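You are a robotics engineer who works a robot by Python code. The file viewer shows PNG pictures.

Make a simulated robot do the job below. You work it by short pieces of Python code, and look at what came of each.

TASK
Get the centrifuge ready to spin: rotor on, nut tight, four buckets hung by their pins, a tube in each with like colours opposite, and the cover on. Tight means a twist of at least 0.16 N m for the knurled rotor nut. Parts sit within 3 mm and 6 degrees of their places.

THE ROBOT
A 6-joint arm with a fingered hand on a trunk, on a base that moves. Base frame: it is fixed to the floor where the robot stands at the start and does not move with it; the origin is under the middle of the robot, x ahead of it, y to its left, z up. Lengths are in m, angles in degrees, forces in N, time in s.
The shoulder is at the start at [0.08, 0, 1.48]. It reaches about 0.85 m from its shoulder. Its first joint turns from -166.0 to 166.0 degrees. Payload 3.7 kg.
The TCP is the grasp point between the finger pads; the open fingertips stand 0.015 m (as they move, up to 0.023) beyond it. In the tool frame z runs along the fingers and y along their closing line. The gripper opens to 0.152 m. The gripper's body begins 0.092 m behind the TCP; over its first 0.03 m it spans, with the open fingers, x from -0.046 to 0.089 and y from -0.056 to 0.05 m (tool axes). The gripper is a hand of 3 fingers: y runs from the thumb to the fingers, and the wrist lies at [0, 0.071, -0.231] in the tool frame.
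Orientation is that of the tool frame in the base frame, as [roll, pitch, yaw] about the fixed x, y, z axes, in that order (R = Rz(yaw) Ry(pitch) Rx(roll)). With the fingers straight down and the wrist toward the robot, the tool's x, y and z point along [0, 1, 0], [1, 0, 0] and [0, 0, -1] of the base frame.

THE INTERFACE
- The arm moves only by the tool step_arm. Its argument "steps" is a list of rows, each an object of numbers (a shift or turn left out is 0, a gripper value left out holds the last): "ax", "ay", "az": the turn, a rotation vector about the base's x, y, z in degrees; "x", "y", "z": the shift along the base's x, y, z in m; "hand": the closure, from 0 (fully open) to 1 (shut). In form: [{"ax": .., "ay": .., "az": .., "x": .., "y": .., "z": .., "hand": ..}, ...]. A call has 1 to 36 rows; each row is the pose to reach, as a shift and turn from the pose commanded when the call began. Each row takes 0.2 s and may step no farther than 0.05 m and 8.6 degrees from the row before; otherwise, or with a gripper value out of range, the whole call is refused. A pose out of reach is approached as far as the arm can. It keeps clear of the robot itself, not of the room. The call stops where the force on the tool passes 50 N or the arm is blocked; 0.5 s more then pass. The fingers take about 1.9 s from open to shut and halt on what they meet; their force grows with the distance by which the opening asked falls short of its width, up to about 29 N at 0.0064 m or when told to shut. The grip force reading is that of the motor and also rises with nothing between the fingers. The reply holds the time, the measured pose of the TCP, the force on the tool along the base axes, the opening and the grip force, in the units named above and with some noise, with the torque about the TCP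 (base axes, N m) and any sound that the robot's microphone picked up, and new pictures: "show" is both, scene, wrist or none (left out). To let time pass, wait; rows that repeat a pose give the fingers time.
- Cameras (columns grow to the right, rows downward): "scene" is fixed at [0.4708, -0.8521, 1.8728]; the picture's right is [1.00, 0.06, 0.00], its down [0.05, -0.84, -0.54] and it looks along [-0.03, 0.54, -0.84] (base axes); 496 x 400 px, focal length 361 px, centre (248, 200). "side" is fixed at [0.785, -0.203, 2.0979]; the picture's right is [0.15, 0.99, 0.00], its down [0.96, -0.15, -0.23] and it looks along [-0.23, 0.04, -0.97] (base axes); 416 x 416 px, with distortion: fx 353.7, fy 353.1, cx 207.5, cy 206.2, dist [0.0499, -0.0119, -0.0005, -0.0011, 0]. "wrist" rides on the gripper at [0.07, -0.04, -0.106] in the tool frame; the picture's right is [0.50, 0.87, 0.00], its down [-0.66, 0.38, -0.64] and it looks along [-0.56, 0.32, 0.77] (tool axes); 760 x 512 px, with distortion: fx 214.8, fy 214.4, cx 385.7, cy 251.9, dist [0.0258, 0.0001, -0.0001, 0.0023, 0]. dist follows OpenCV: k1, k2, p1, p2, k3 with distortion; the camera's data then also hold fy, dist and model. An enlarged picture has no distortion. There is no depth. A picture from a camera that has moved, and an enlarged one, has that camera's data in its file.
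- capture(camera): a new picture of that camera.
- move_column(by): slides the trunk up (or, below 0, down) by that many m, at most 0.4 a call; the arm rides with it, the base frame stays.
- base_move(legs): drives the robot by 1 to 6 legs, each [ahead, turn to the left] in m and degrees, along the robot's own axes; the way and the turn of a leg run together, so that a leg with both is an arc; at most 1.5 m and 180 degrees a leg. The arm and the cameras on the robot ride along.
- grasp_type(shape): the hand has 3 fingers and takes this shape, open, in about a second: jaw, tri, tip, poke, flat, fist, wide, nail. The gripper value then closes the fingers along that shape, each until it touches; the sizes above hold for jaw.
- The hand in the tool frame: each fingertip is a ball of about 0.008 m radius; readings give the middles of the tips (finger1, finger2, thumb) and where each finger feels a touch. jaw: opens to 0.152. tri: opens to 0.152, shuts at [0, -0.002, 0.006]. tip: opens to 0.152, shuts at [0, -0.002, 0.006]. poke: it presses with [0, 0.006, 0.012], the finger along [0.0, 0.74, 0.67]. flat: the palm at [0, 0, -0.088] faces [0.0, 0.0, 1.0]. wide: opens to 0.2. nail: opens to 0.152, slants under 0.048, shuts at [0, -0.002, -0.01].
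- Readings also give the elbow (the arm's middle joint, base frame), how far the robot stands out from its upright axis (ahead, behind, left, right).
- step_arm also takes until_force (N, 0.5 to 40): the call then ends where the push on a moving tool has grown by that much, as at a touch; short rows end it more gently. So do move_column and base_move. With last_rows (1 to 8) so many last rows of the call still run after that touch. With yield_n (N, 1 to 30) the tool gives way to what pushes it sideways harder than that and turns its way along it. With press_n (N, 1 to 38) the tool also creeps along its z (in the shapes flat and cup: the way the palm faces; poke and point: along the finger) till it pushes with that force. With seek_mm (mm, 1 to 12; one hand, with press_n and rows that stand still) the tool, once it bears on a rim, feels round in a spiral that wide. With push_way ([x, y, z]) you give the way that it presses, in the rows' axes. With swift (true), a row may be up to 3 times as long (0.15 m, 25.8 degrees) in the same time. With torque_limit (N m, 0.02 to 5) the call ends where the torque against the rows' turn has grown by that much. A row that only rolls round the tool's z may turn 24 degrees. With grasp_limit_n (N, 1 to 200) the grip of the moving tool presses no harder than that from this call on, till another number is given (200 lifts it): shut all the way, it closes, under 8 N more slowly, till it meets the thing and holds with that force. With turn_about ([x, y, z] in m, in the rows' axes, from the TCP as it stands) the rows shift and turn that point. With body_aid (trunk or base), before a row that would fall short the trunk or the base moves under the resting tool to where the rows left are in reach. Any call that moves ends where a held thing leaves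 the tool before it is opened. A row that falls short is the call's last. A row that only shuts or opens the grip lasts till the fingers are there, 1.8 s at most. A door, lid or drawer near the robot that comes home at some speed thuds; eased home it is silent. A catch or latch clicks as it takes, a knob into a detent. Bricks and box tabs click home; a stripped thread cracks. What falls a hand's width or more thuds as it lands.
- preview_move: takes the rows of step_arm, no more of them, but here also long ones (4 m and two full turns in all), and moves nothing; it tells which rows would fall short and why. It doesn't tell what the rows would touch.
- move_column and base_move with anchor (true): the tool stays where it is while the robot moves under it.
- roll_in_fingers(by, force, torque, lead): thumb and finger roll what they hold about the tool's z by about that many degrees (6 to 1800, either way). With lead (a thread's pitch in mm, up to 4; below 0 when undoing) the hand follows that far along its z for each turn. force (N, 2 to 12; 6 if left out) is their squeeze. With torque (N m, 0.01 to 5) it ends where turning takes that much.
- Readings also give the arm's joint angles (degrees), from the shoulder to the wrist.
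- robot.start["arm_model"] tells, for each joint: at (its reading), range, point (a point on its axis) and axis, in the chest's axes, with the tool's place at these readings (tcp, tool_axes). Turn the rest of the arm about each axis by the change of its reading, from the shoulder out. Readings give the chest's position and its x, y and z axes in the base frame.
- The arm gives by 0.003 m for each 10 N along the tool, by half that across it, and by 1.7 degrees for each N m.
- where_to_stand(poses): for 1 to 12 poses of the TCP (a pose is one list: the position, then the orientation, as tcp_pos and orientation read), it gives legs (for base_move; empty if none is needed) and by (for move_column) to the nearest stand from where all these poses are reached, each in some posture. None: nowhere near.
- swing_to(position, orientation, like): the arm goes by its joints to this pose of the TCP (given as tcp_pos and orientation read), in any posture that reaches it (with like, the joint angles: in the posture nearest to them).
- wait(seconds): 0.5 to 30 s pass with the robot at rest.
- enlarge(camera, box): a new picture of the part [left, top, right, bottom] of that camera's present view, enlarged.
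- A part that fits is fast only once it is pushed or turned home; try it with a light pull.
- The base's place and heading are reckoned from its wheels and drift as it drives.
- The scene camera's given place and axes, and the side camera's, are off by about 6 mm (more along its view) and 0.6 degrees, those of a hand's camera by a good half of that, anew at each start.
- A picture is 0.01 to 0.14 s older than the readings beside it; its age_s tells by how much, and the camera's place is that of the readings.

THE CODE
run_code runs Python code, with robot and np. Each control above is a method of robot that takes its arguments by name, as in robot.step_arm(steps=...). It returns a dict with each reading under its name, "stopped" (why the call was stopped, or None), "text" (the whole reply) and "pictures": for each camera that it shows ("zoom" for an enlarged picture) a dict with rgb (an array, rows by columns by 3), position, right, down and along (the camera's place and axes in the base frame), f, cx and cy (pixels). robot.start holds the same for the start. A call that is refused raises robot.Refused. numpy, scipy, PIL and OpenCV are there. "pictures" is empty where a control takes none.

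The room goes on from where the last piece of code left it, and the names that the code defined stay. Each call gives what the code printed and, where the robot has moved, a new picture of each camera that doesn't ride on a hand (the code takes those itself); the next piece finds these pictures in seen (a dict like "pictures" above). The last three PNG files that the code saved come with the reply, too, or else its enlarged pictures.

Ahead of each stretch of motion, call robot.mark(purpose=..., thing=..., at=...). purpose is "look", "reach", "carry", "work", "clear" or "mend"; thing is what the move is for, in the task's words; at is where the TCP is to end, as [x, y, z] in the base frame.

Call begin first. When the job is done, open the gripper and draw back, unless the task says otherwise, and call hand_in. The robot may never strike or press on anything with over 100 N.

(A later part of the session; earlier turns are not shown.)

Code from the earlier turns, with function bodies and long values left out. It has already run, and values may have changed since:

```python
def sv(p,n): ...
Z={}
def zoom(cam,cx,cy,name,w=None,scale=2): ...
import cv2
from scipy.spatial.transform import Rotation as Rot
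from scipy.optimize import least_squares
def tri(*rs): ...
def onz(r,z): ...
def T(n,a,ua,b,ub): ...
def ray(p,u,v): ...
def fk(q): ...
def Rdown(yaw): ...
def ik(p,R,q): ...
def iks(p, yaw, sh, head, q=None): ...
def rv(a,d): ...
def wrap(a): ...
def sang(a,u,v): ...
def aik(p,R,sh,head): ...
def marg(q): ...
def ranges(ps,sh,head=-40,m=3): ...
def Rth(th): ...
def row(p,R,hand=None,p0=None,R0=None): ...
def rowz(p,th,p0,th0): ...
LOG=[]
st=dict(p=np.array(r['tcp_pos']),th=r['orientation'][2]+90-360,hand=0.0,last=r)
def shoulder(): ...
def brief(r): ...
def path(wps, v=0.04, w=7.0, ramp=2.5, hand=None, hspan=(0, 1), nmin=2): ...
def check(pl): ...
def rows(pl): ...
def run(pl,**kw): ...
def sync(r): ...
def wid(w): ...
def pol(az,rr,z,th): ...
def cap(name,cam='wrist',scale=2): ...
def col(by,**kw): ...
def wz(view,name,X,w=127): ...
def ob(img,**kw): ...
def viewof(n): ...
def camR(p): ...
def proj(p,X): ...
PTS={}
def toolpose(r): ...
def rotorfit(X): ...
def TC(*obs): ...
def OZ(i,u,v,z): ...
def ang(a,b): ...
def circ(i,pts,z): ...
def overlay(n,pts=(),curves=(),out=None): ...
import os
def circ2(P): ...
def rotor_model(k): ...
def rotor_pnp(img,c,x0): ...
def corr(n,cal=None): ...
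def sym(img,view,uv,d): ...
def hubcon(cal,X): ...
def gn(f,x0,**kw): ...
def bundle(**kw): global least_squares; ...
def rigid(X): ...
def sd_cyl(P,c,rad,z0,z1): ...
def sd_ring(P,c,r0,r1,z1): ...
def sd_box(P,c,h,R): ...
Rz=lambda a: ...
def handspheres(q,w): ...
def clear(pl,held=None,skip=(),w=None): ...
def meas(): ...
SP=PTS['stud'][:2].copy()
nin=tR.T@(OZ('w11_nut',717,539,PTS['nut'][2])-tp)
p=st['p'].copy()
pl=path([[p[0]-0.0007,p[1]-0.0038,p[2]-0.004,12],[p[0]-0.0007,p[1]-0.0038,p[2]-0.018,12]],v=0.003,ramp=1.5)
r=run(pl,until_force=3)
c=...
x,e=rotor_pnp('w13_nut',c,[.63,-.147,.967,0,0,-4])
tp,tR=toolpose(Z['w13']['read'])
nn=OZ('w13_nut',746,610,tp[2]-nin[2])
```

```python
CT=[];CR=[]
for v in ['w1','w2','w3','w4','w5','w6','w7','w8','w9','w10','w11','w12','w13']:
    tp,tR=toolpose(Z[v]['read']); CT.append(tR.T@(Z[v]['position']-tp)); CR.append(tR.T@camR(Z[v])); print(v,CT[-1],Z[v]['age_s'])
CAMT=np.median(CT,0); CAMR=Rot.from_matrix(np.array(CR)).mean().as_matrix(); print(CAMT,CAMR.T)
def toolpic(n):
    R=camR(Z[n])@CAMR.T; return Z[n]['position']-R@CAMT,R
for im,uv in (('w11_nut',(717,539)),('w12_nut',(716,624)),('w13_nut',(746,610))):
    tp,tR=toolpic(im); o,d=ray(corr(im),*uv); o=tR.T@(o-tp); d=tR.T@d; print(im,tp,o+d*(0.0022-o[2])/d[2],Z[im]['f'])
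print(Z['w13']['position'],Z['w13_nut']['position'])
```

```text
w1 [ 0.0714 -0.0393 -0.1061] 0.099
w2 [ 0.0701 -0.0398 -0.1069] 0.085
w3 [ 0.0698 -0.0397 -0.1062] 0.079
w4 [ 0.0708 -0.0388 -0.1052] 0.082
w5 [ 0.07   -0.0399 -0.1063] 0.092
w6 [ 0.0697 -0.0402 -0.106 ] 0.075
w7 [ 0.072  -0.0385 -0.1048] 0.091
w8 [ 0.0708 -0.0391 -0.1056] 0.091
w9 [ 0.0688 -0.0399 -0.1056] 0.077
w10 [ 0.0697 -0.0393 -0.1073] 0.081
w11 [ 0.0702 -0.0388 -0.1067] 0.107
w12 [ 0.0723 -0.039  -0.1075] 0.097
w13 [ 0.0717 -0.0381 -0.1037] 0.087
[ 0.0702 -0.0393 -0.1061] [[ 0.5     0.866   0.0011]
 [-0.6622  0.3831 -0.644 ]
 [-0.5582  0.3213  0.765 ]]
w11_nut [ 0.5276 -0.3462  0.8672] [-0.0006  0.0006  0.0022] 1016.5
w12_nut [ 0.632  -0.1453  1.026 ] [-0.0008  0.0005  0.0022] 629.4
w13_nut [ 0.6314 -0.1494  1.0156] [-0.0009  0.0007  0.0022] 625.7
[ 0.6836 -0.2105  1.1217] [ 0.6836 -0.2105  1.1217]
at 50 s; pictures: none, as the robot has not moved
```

```python
cap('w14'); print(toolpic('w14')[0]); wz('w14','w14_nut',st['p']-[0,0,0.02],w=260); os.remove('w14.png')
def flow(a,b,pts,win=30):
    g=lambda n:cv2.cvtColor(cv2.imread(n+'.png'),cv2.COLOR_BGR2GRAY)
    P=np.array(list(pts.values()),np.float32)[:,None]
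    Q,s,e=cv2.calcOpticalFlowPyrLK(g(a),g(b),P,None,winSize=(win,win),maxLevel=3)
    return dict(zip(pts,Q[:,0]))
c14=flow('w13_nut','w14_nut',c); x,e=rotor_pnp('w14_nut',c14,[.63,-.147,.967,0,0,-4]); print(x,e)
tp,tR=toolpic('w14'); NIN=np.array([-0.0008,0.0006,0.0022]); print('nut',tp+tR@NIN,'nut - rotor',(tp+tR@NIN-x[:3]))
```

```text
[ 0.6314 -0.1494  1.0156]
[ 0.6306 -0.1476  0.968   0.2179  0.1149 -4.0215] 2.2
nut [ 0.6306 -0.1488  1.0134] nut - rotor [ 0.     -0.0012  0.0454]
at 50 s; pictures: w14_nut.png
```

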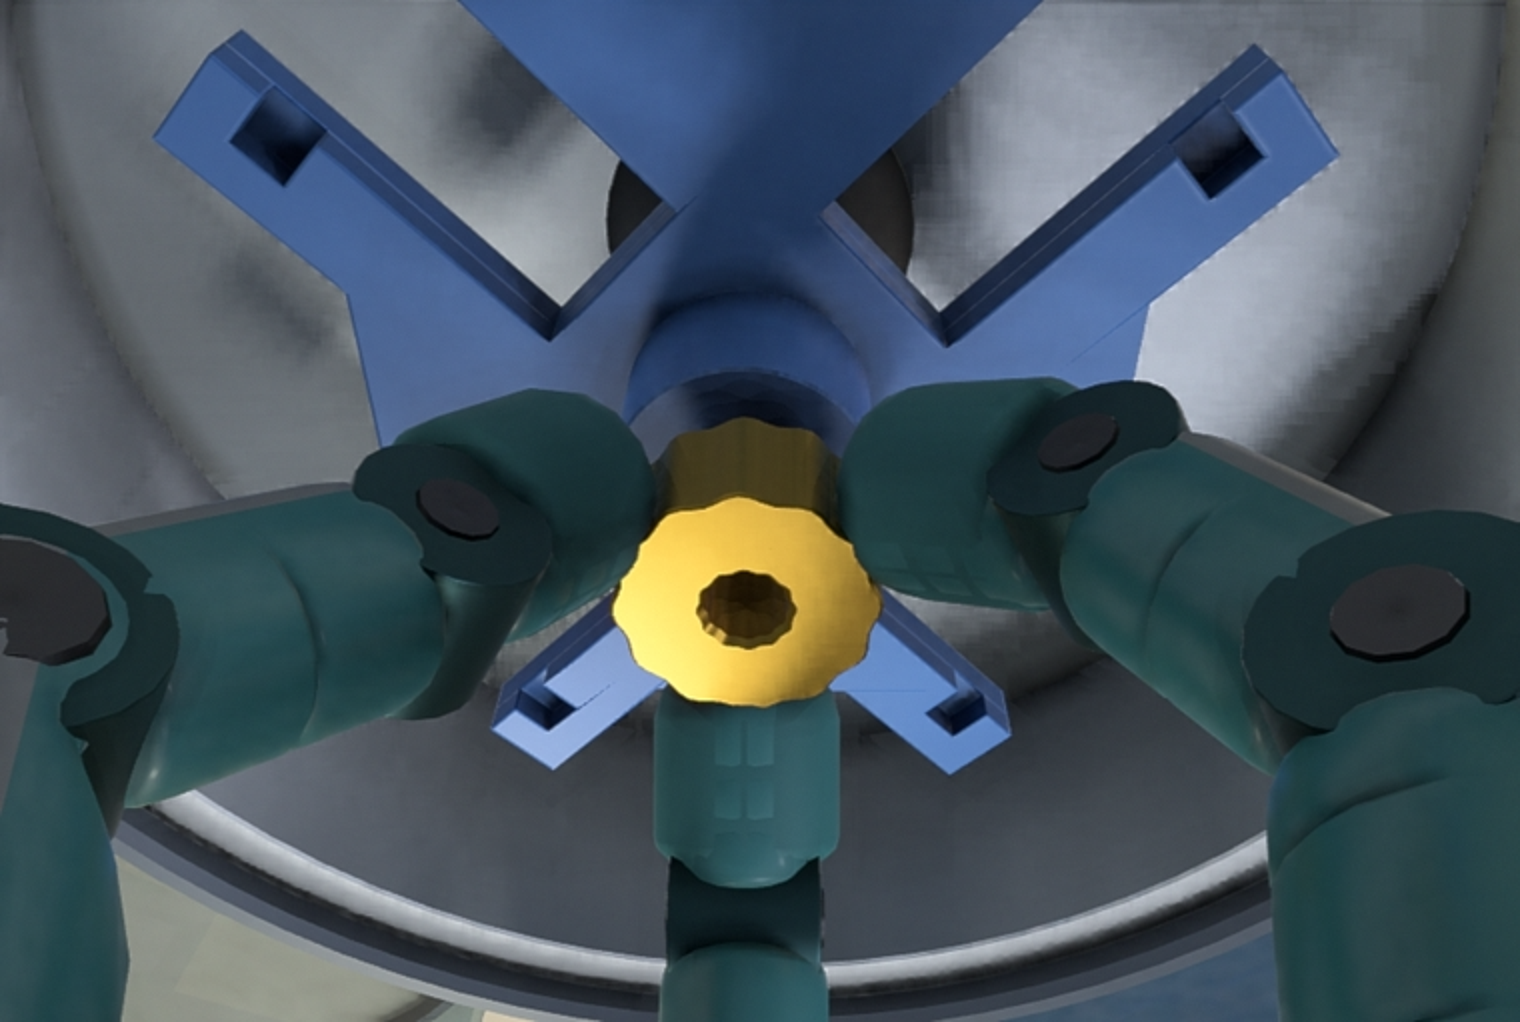

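```python
robot.mark(purpose='work',thing='rotor nut',at=[0.631,-0.148,1.013])
q=np.r_[st['p']+[-0.0003,0.0012,0],st['th']]
r=run([(q,None)]*4,press_n=3); print(r['text'].split('\n')[-1])
cap('w15'); print(toolpic('w15')[0]); wz('w15','w15_nut',st['p']-[0,0,0.02],w=260); os.remove('w15.png')
c15=flow('w14_nut','w15_nut',c14); x,e=rotor_pnp('w15_nut',c15,[.63,-.147,.967,0,0,-4]); print(x,e)
tp,tR=toolpic('w15'); print('nut',tp+tR@NIN,'nut - rotor',(tp+tR@NIN-x[:3]))
```

```text
time_s:51.5 | tcp_pos:[0.6304, -0.1473, 1.0153] | orientation:[-179.7, 0.0, -78.4] | contact_force:[0.2, -1.1, 3.0] | torque:[0.0, -0.01, 0.03] | gripper_width:0.0235 | grip_force:10.3 | joint angles:[-83.4, 8.6, 0.0, 111.2, -13.9, -81.9, -161.0] | stopped: None
    {'mean force': [0.29, -0.95, 2.11], 'touch': [[0.0124, 0.0068, 0.005], [-0.0111, 0.0056, 0.0059], [0.0005, -0.0133, 0.0061]], "joints allow a turn about the tool's z of": [70.0, -10.0]}
chest axes: [[0.6415, -0.7672, -0.0001], [0.7672, 0.6415, 0.0002], [-0.0001, -0.0002, 1.0]]
[ 0.6313 -0.1489  1.0152]
[ 0.6306 -0.1476  0.9679  0.1975  0.0787 -4.0338] 2.2
nut [ 0.6305 -0.1483  1.013 ] nut - rotor [-0.0001 -0.0007  0.045 ]
at 52 s; pictures: scene, side, w15_nut.png
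```

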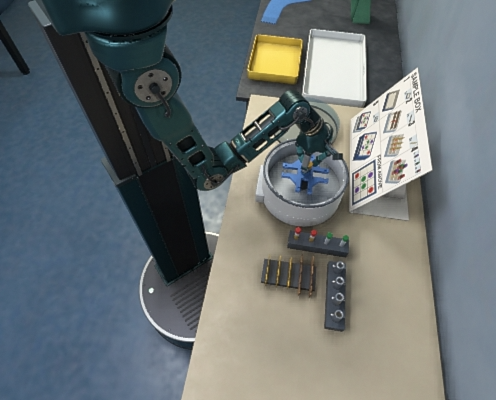

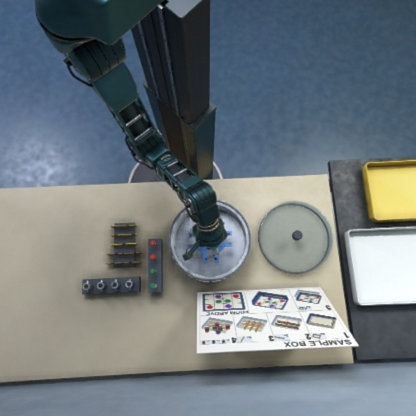

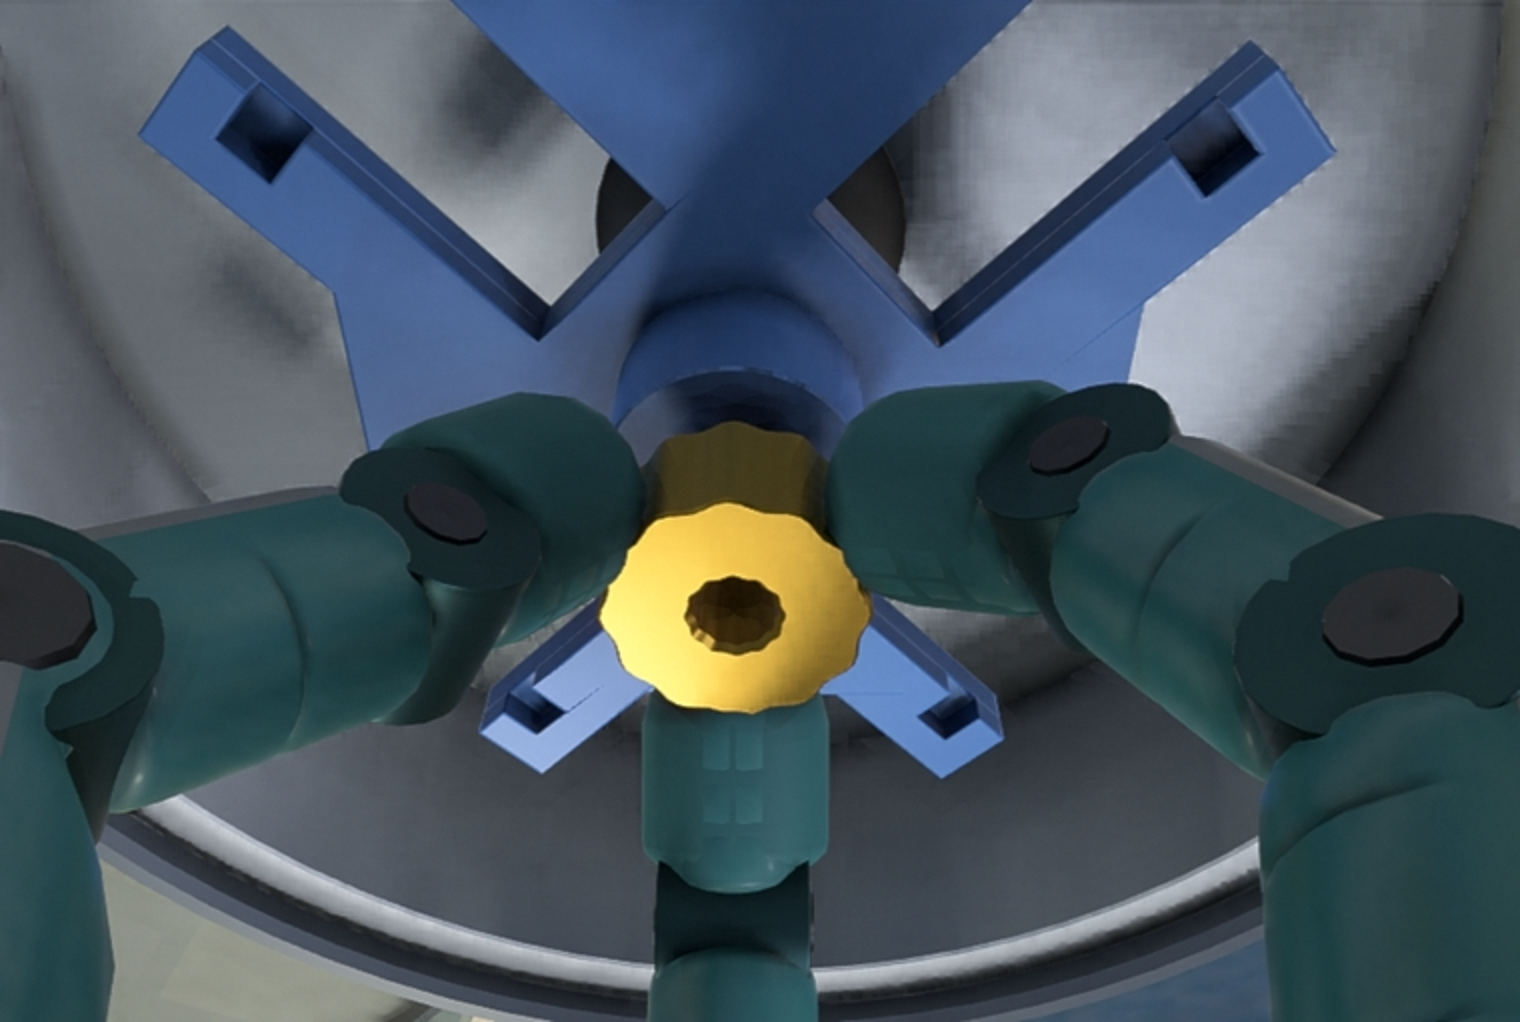

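```python
robot.mark(purpose='work',thing='rotor nut',at=[0.631,-0.148,1.005])
r=robot.roll_in_fingers(by=360,lead=1.25,torque=0.2,force=6); LOG.append(r); sync(r); print(r['text'])
cap('w16'); print(toolpic('w16')[0]); wz('w16','w16_nut',st['p']-[0,0,0.02],w=260); os.remove('w16.png')
```

```text
time_s: 115.5
tcp_pos: [0.6296, -0.147, 1.01]
orientation: [-179.8, 0.4, -128.5]
contact_force: [0.1, -0.7, 0.0]
mean force: [-0.09, -0.04, -0.62]
torque: [0.0, -0.01, 0.04]
gripper_width: 0.0334
grip_force: 0.0
shape: tip
fingertips: [[0.0214, 0.013, 0.0073], [-0.022, 0.0122, 0.0055], [0.0006, -0.0249, 0.0063]]
joint angles: [-89.9, 15.2, 0.0, 100.6, -40.2, -102.0, -115.1]
elbow: [0.3797, -0.2653, 1.1598]
trunk travel left (down, up): [-0.839, 0.001]
robot x, y, heading: [0.2339, -0.2798, -50.2]
stands out: [0.268, 0.268, 0.447, 0.304]
chest position: [0.2341, -0.283, 1.4785]
chest axes: [[0.6415, -0.7671, 0.0], [0.7671, 0.6415, -0.0001], [0.0001, 0.0001, 1.0]]
fingers rolled: 241.0
strokes: 9
[ 0.6297 -0.1476  1.0102]
at 116 s; pictures: scene, side, w16_nut.png
```

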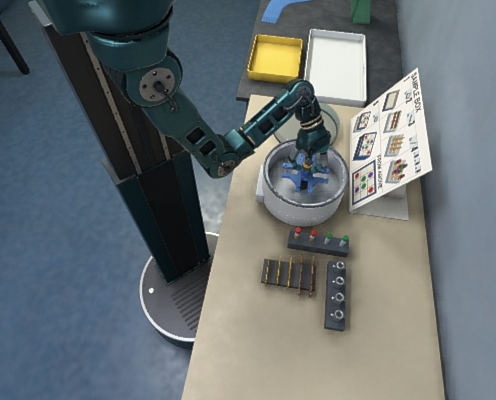

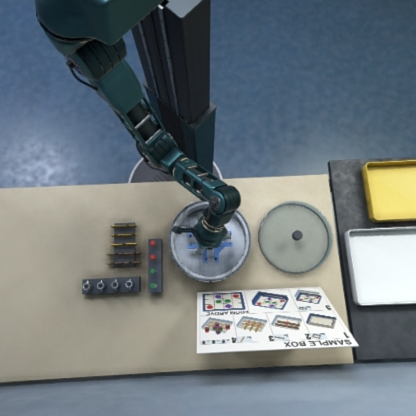

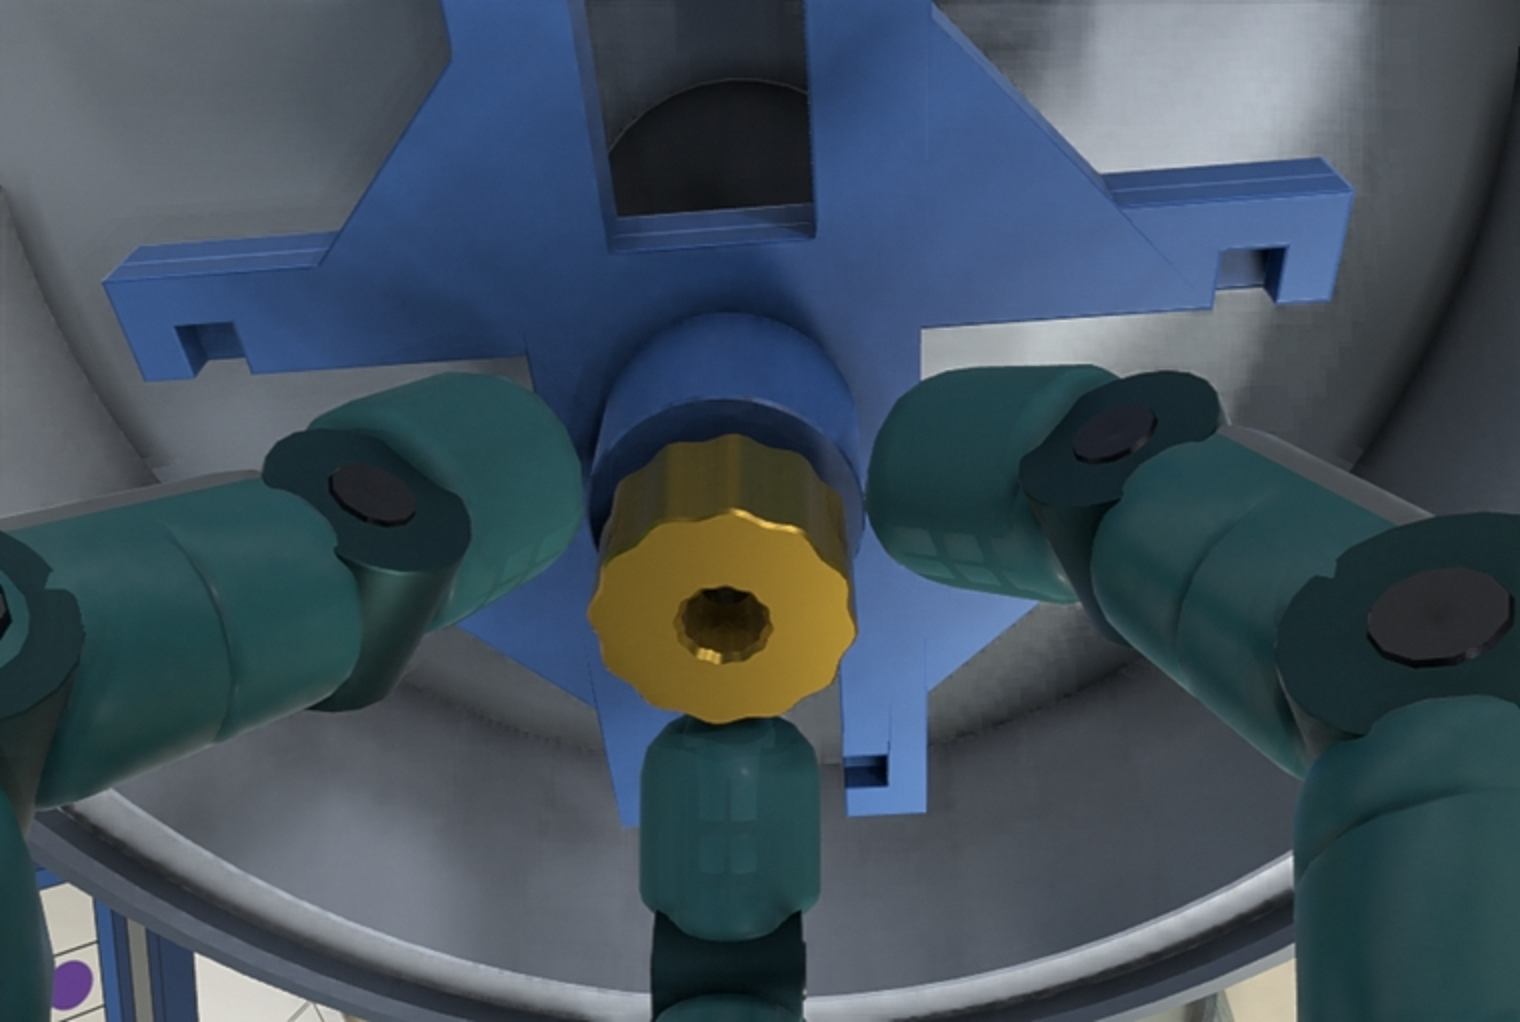

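```python
c16=dict(A0Ro=(103,283),A0Ri=(144,381),A2Lo=(1353,190),A2Li=(1331,299),A3Lr=(610,253),A3Rr=(817,237),A2Lr=(920,328),A1Li=(848,816),A1Lo=(926,812),A1Ro=(622,826))
x,e=rotor_pnp('w16_nut',c16,[.63,-.147,.967,0,0,-4]); print(x,e)
def nutz(img,uv,x):
    o,d=ray(corr(img),*uv); c=x[:2]+[-0.0002,-0.0003]; t=((c-o[:2])@d[:2])/(d[:2]@d[:2]); P=o+t*d; return P[2]-x[2],P[:2]-c
print(nutz('w16_nut',(723,625),x))
x15,_=rotor_pnp('w15_nut',c15,[.63,-.147,.967,0,0,-4]); print(nutz('w15_nut',(735,615),x15))
for z in (0.038,0.040,0.042): print(z,circ('w16_nut',[(587,613),(858,631),(735,509),(718,724)],x[2]+z))
zoom('scene',306,168,'sc_n16',w=40)
sh,hd=shoulder(); print(ranges([(0.63,-0.147,1.003),(0.63,-0.147,1.01)],sh,hd,m=2))
```

```text
[ 0.6304 -0.1472  0.9687 -0.0553 -0.0853 -4.122 ] 2.4
(np.float64(0.04047032779452264), array([-0.0001,  0.    ]))
(np.float64(0.044986106331749265), array([-0.0002, -0.0001]))
0.038 (array([ 0.6305, -0.1457,  0.0142]), np.float64(0.0))
0.04 (array([ 0.6302, -0.1472,  0.0139]), np.float64(0.0))
0.042 (array([ 0.6299, -0.1488,  0.0136]), np.float64(0.0))
{-1: (-57, 18), 1: (42, 117)}
at 116 s; pictures: sc_n16.png
```

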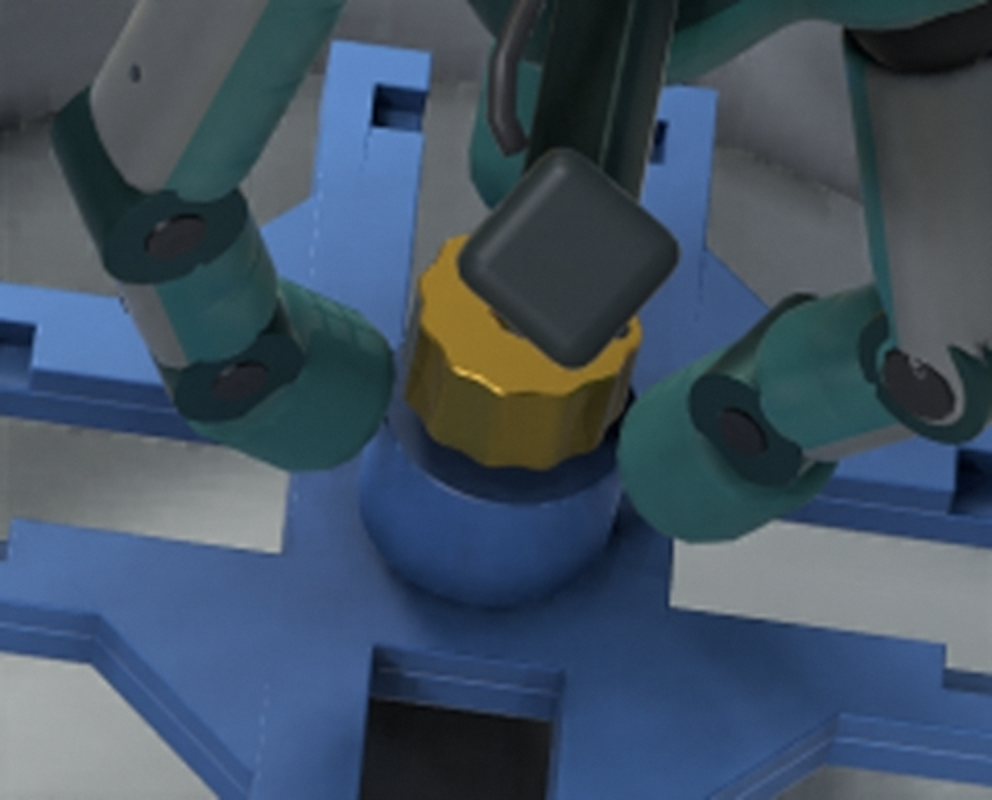

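```python
def stroke(dz=0.0,hi_=16,lo_=-54,grip=9,lim=0.12,w=12,lead=1.25):
    p=st['p']+[0,0,dz]; pl=[]
    if st['hand']>0.9: pl.append((np.r_[st['p'],st['th']],wid(0.034)))
    n=int(np.ceil(abs(hi_-st['th'])/20))+1; s=(1-np.cos(np.linspace(0,np.pi,n+1)[1:]))/2*0.5+np.linspace(0,1,n+1)[1:]*0.5
    pl+=[(np.r_[st['p']+(p-st['p'])*a,st['th']+(hi_-st['th'])*a],None) for a in s]
    pl.append((np.r_[p,hi_],1.0))
    r=run(pl,grasp_limit_n=grip)
    if r['stopped']: return r
    pl=path([[p[0],p[1],p[2]-lead*0.001*(hi_-lo_)/360,lo_]],w=w,ramp=1.5)
    return run(pl,torque_limit=lim)
st['hand']=wid(0.0334)
try:
    r=stroke(w=8.5); print(r['fingertips'])
except robot.Refused as e: print('refused',e)
cap('w17'); print(toolpic('w17')[0]); wz('w17','w17_nut',st['p']-[0,0,0.02],w=260); os.remove('w17.png')
```

```text
time_s:117.9 | tcp_pos:[0.6299, -0.1472, 1.0092] | orientation:[-179.8, 0.5, -74.4] | contact_force:[0.1, -0.1, 0.4] | torque:[0.0, 0.02, 0.01] | gripper_width:0.0241 | grip_force:8.5 | joint angles:[-82.4, 7.7, 0.0, 111.0, -10.4, -79.8, -165.0] | stopped: None
    {'touch': [[0.0105, 0.0053, 0.0067], [-0.012, 0.0064, 0.0059], [-0.0004, -0.0141, 0.0057]], "joints allow a turn about the tool's z of": [70.0, 0.0]}
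time_s:120.9 | tcp_pos:[0.6288, -0.1475, 1.0102] | orientation:[-179.6, 0.5, -144.0] | contact_force:[-1.8, -0.3, 0.0] | torque:[0.05, 0.0, -0.01] | gripper_width:0.024 | grip_force:9.0 | joint angles:[-90.3, 18.2, 0.0, 95.9, -43.6, -110.4, -102.9] | stopped: None
    {'touch': [[0.0112, 0.0067, 0.006], [-0.0119, 0.0068, 0.0065], [-0.0001, -0.0143, 0.0064]], "joints allow a turn about the tool's z of": [0.0, -70.0]}
[[0.0161, 0.0096, 0.0058], [-0.0172, 0.0098, 0.0066], [0.0004, -0.0193, 0.0062]]
[ 0.6293 -0.1482  1.0103]
at 121 s; pictures: scene, side, w17_nut.png
```

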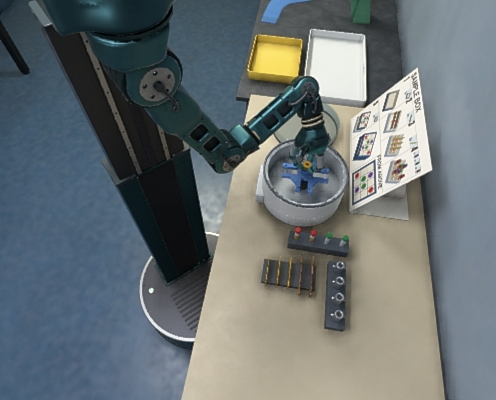

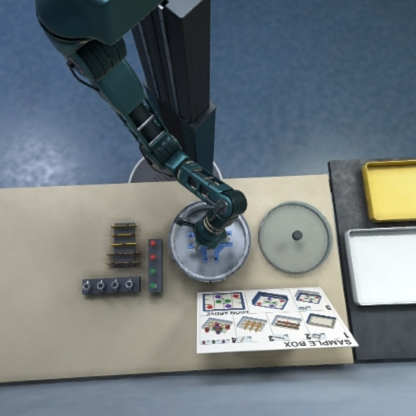

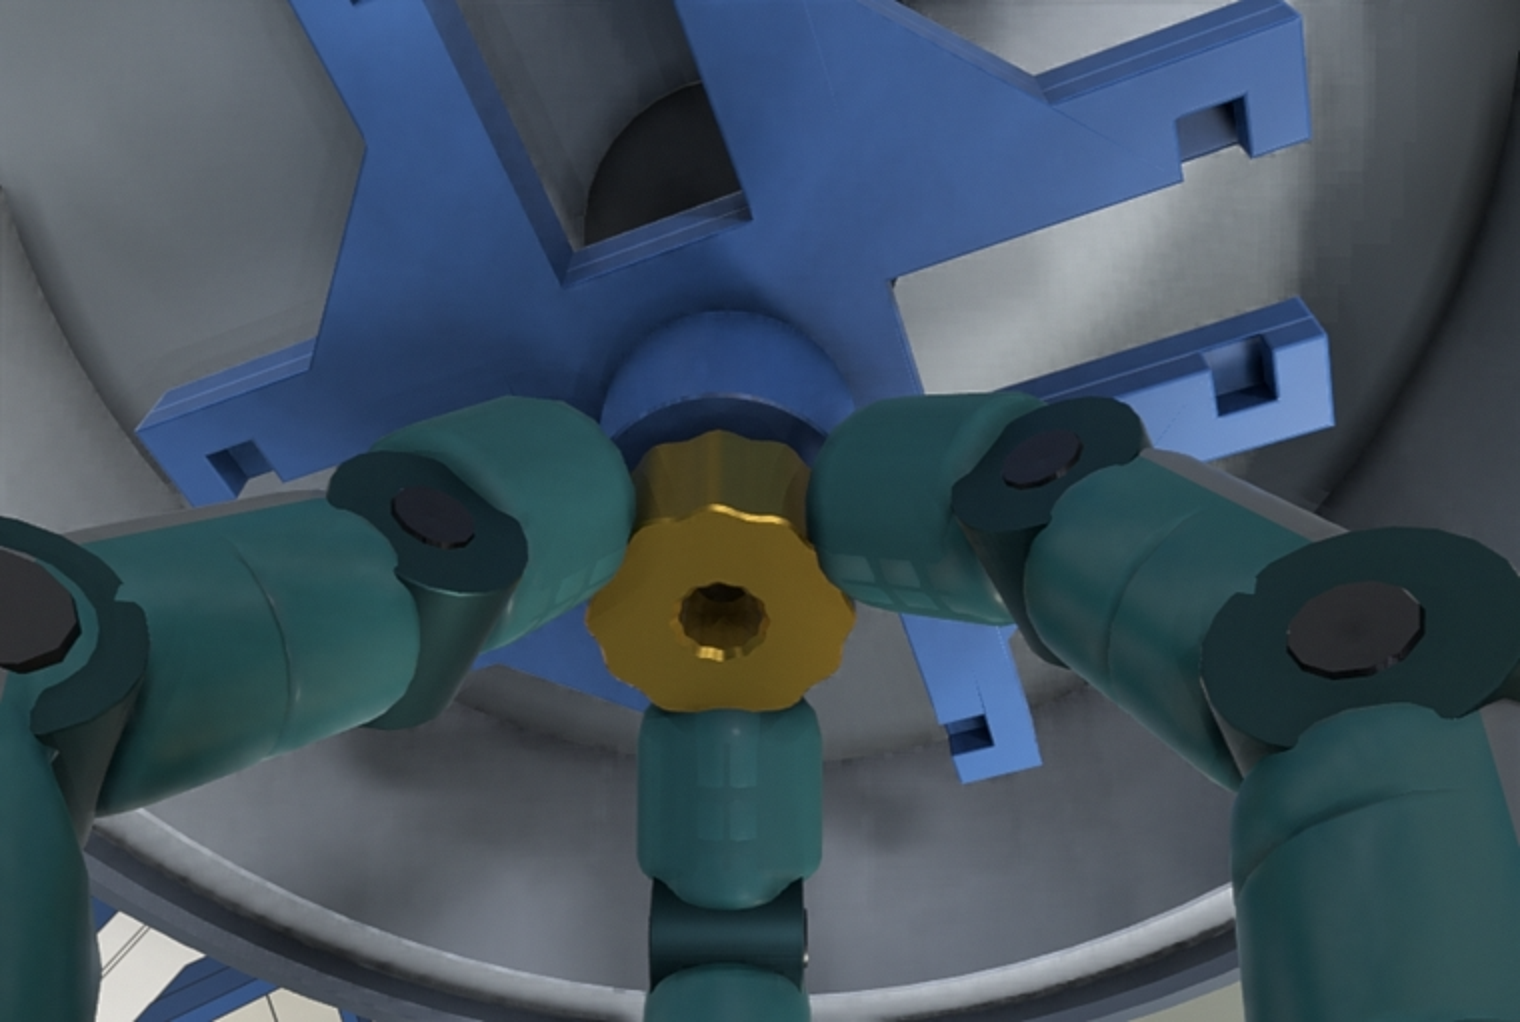

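```python
c17=dict(A0Ro=(137,431),A2Lo=(1299,15),A2Li=(1310,137),A2Ri=(1327,335),A2Ro=(1334,425),A3Lr=(562,289),A3Rr=(752,218),A2Lr=(892,279),A1Li=(963,783),A1Lo=(1041,764))
x17,e=rotor_pnp('w17_nut',c17,[.63,-.147,.967,0,0,-4]); print(x17,e,nutz('w17_nut',(720,621),x17))
ZB=Z['w17_nut']; 
def nutcheck(name):
    cap(name); os.remove(name+'.png')
    uv=proj(Z['w17'],np.r_[SP,0.99])[0]/2
    z=zoom('wrist',uv[0],uv[1],name+'_nut',w=260)
    # map the reference corners into the new picture, then refine by flow
    im=cv2.imread(name+'_nut.png'); hsv=cv2.cvtColor(im,cv2.COLOR_BGR2HSV)
    cc=flow('w17_nut',name+'_nut',c17); x,e=rotor_pnp(name+'_nut',cc,x17)
    m=((hsv[...,0]>12)&(hsv[...,0]<35)&(hsv[...,1]>140)).astype(np.uint8); m[:, :500]=0; m[:,950:]=0
    ys,xs=np.nonzero(m); vb=np.percentile(ys,99.9); ub=xs[ys>vb-6].mean()
    o,d=ray(corr(name+'_nut'),ub,vb); c=x[:2]+[-0.0002,-0.0003]
    t=least_squares(lambda t:np.linalg.norm((o+d*t)[:2]-c)-0.0137,[0.145]).x
    return x.round(4),e,round(float((o+d*t)[2]-x[2])*1000,2)
print(nutcheck('w18'))
for i in range(3):
    r=stroke(w=14)
    if r['stopped']: break
print(nutcheck('w19'))
```

```text
[ 0.6304 -0.1479  0.9691  0.082   0.2836 -4.0044] 6.5 (np.float64(0.040220398130947355), array([-0.0001,  0.0001]))
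(array([ 0.6303, -0.1479,  0.9692, -0.1282,  0.2229, -4.0929]), np.float64(25.4), 38.22)
time_s:125.0 | tcp_pos:[0.6307, -0.1472, 1.0101] | orientation:[-179.7, 0.4, -74.2] | contact_force:[0.4, -0.5, 1.6] | torque:[0.03, -0.03, -0.04] | gripper_width:0.0242 | grip_force:6.6 | joint angles:[-82.5, 7.8, 0.0, 111.1, -10.6, -79.9, -165.0] | stopped: None
    {'touch': [[0.012, 0.0055, 0.006], [-0.0118, 0.0077, 0.0058], [-0.0013, -0.0139, 0.0066]], "joints allow a turn about the tool's z of": [70.0, 0.0]}
time_s:126.7 | tcp_pos:[0.6303, -0.147, 1.0101] | orientation:[-179.7, 0.6, -144.1] | contact_force:[-0.9, 0.5, 1.1] | torque:[-0.03, 0.02, 0.05] | gripper_width:0.0229 | grip_force:6.7 | joint angles:[-90.3, 18.3, 0.0, 95.9, -43.6, -110.7, -102.8] | stopped: None
    {'touch': [[0.0115, 0.0058, 0.0061], [-0.0117, 0.008, 0.0052], [-0.0012, -0.0127, 0.0058]], "joints allow a turn about the tool's z of": [0.0, -70.0]}
time_s:130.0 | tcp_pos:[0.63, -0.1479, 1.0102] | orientation:[-179.6, 0.4, -74.3] | contact_force:[0.5, -0.3, 0.6] | torque:[-0.01, -0.07, 0.03] | gripper_width:0.0226 | grip_force:6.7 | joint angles:[-82.6, 7.7, 0.0, 111.1, -10.6, -79.7, -165.0] | stopped: None
    {'touch': [[0.0127, 0.0068, 0.0073], [-0.0124, 0.0066, 0.0059], [0.0002, -0.0136, 0.006]], "joints allow a turn about the tool's z of": [70.0, 0.0]}
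time_s:131.9 | tcp_pos:[0.6291, -0.1478, 1.0096] | orientation:[-180.0, 0.6, -144.1] | contact_force:[1.7, 2.6, 0.9] | torque:[0.01, 0.03, 0.01] | gripper_width:0.0233 | grip_force:8.4 | joint angles:[-90.3, 18.1, 0.0, 96.0, -43.5, -110.4, -102.7] | stopped: None
    {'touch': [[0.0124, 0.0059, 0.006], [-0.012, 0.0078, 0.0066], [-0.0015, -0.014, 0.0057]], "joints allow a turn about the tool's z of": [0.0, -70.0]}
time_s:135.5 | tcp_pos:[0.6305, -0.1476, 1.0094] | orientation:[-179.4, 0.5, -74.2] | contact_force:[-0.1, -0.7, 0.2] | torque:[-0.02, 0.0, 0.02] | gripper_width:0.0227 | grip_force:6.4 | joint angles:[-82.6, 7.5, 0.0, 111.2, -10.6, -79.4, -164.9] | stopped: None
    {'touch': [[0.0112, 0.0074, 0.0061], [-0.0127, 0.006, 0.0064], [0.0013, -0.0143, 0.0066]], "joints allow a turn about the tool's z of": [70.0, 0.0]}
time_s:137.3 | tcp_pos:[0.6292, -0.1477, 1.009] | orientation:[-179.6, 0.5, -144.2] | contact_force:[0.8, 0.2, 0.0] | torque:[-0.02, 0.03, 0.02] | gripper_width:0.0239 | grip_force:6.2 | joint angles:[-90.2, 18.2, 0.0, 95.7, -43.5, -110.4, -102.6] | stopped: None
    {'touch': [[0.0118, 0.0067, 0.0068], [-0.0129, 0.0066, 0.0059], [0.0015, -0.0137, 0.0058]], "joints allow a turn about the tool's z of": [0.0, -70.0]}
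(array([ 0.6301, -0.1477,  0.9677, -0.1775,  0.6089, -4.3411]), np.float64(12.9), 38.09)
at 137 s; pictures: scene, side, w18_nut.png, w19_nut.png
```

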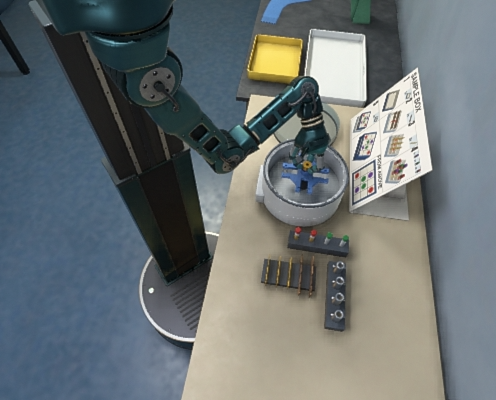

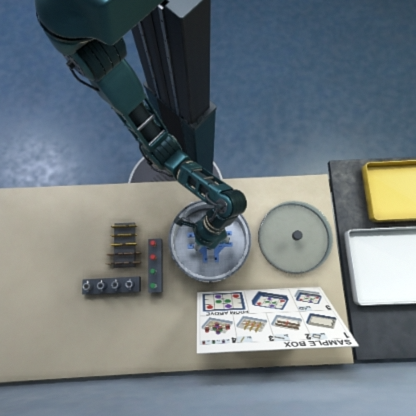

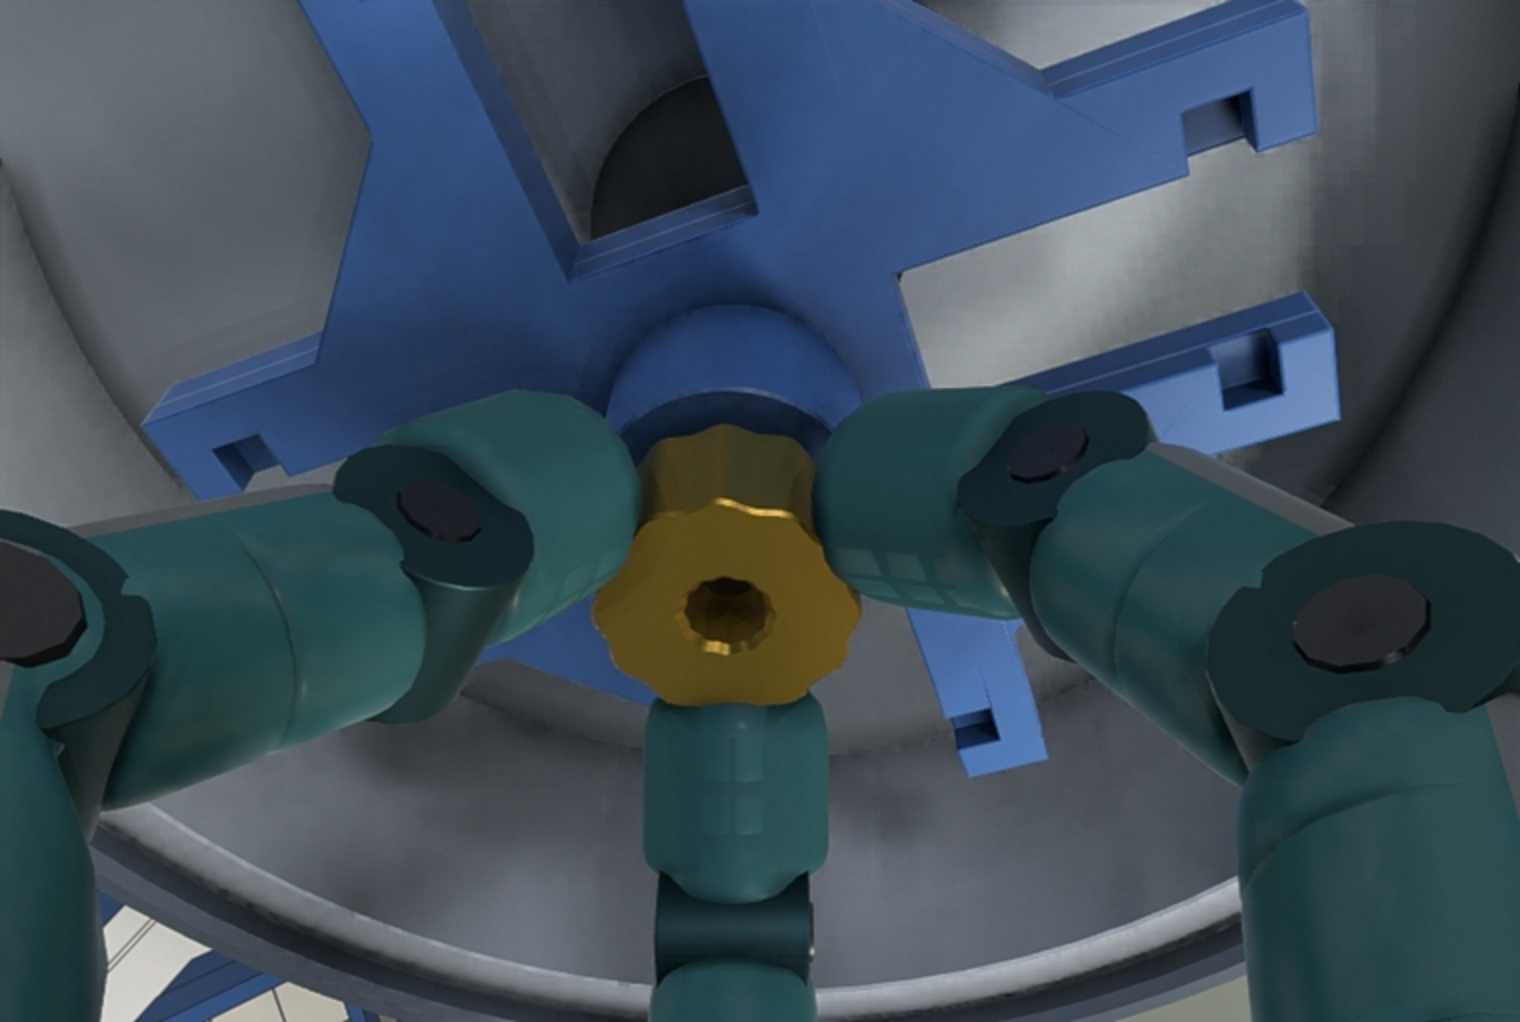

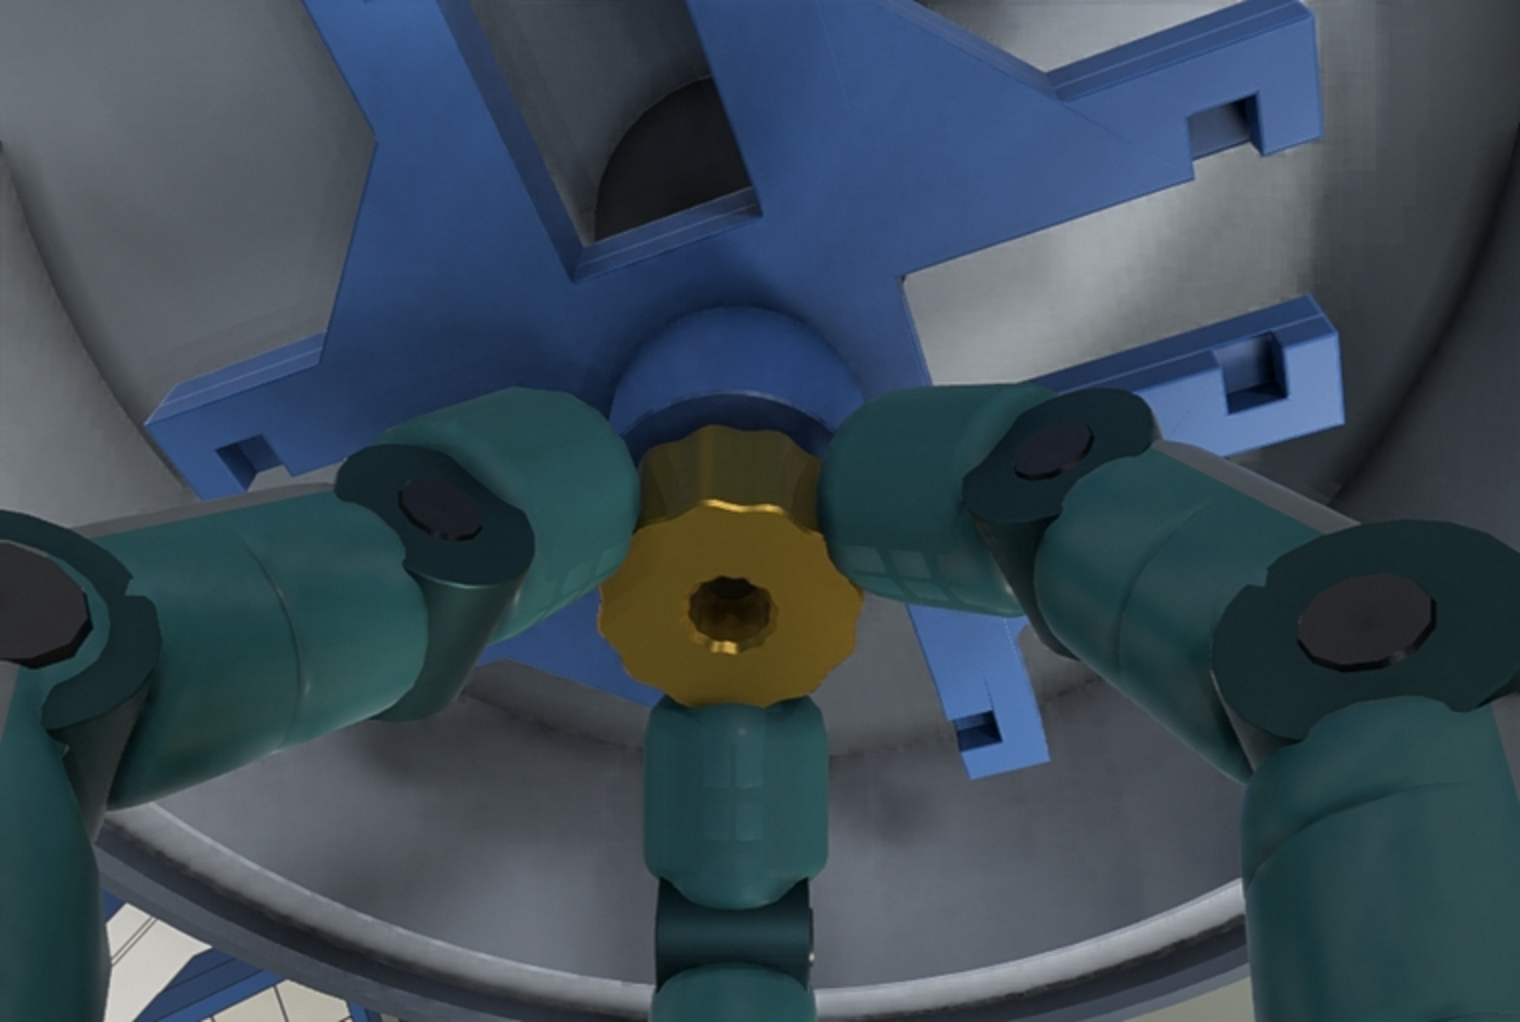

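```python
def strokes(k,hi_=19,lo_=-57,grip=9):
    pl=[]; p=st['p'].copy(); th=st['th']
    for j in range(k):
        pl.append((np.r_[p,th],wid(0.033)))
        for a in (0.2,0.5,0.8,1): pl.append((np.r_[p,th+(hi_-th)*a],None))
        pl.append((np.r_[p,hi_],1.0))
        for a in (0.13,0.37,0.63,0.87,1): pl.append((np.r_[p,hi_+(lo_-hi_)*a],None))
        th=lo_
        if j<k-1: p=p-[0,0,0.00026]
    return pl
for i in range(3):
    pl=strokes(3)
    try: r=run(pl,grasp_limit_n=9)
    except robot.Refused as e: print('refused',e); break
    if r['stopped']: break
    st['p']=st['p']  # commanded pose follows the lead
print(r['fingertips'])
cap('w20'); os.remove('w20.png'); print(toolpic('w20')[0]); wz('w20','w20_nut',np.r_[SP,0.99],w=260)
```

```text
time_s:148.9 | tcp_pos:[0.6291, -0.1478, 1.0094] | orientation:[-179.4, 0.7, -147.3] | contact_force:[2.7, 0.3, -0.4] | torque:[0.01, 0.0, 0.03] | gripper_width:0.0221 | grip_force:9.1 | joint angles:[-90.4, 18.7, 0.0, 94.9, -44.1, -112.0, -99.9] | stopped: None
    {'touch': [[0.0104, 0.007, 0.0061], [-0.0122, 0.0055, 0.0064], [-0.0001, -0.0136, 0.0061]], "joints allow a turn about the tool's z of": [0.0, -80.0]}
time_s:160.9 | tcp_pos:[0.6307, -0.1472, 1.0084] | orientation:[-179.3, 0.6, -147.2] | contact_force:[-0.4, -0.5, -0.1] | torque:[-0.02, 0.02, 0.04] | gripper_width:0.0234 | grip_force:5.7 | joint angles:[-90.5, 18.7, 0.0, 94.7, -44.2, -111.8, -99.9] | stopped: None
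    {'touch': [[0.0112, 0.0059, 0.0053], [-0.0122, 0.0068, 0.0057], [0.0, -0.014, 0.0067]], "joints allow a turn about the tool's z of": [0.0, -80.0]}
time_s:172.6 | tcp_pos:[0.6308, -0.1476, 1.008] | orientation:[-179.5, 0.8, -147.3] | contact_force:[0.5, 1.8, 0.3] | torque:[0.05, -0.01, 0.01] | gripper_width:0.0241 | grip_force:9.1 | joint angles:[-90.3, 18.5, 0.0, 94.9, -44.0, -111.7, -99.8] | stopped: None
    {'touch': [[0.0109, 0.0076, 0.0061], [-0.013, 0.0065, 0.0063], [-0.0009, -0.0145, 0.0063]], "joints allow a turn about the tool's z of": [0.0, -80.0]}
[[0.0167, 0.0097, 0.0053], [-0.0168, 0.0111, 0.0056], [0.0001, -0.0206, 0.0062]]
[ 0.6288 -0.1477  1.0065]
at 173 s; pictures: scene, side, w20_nut.png
```

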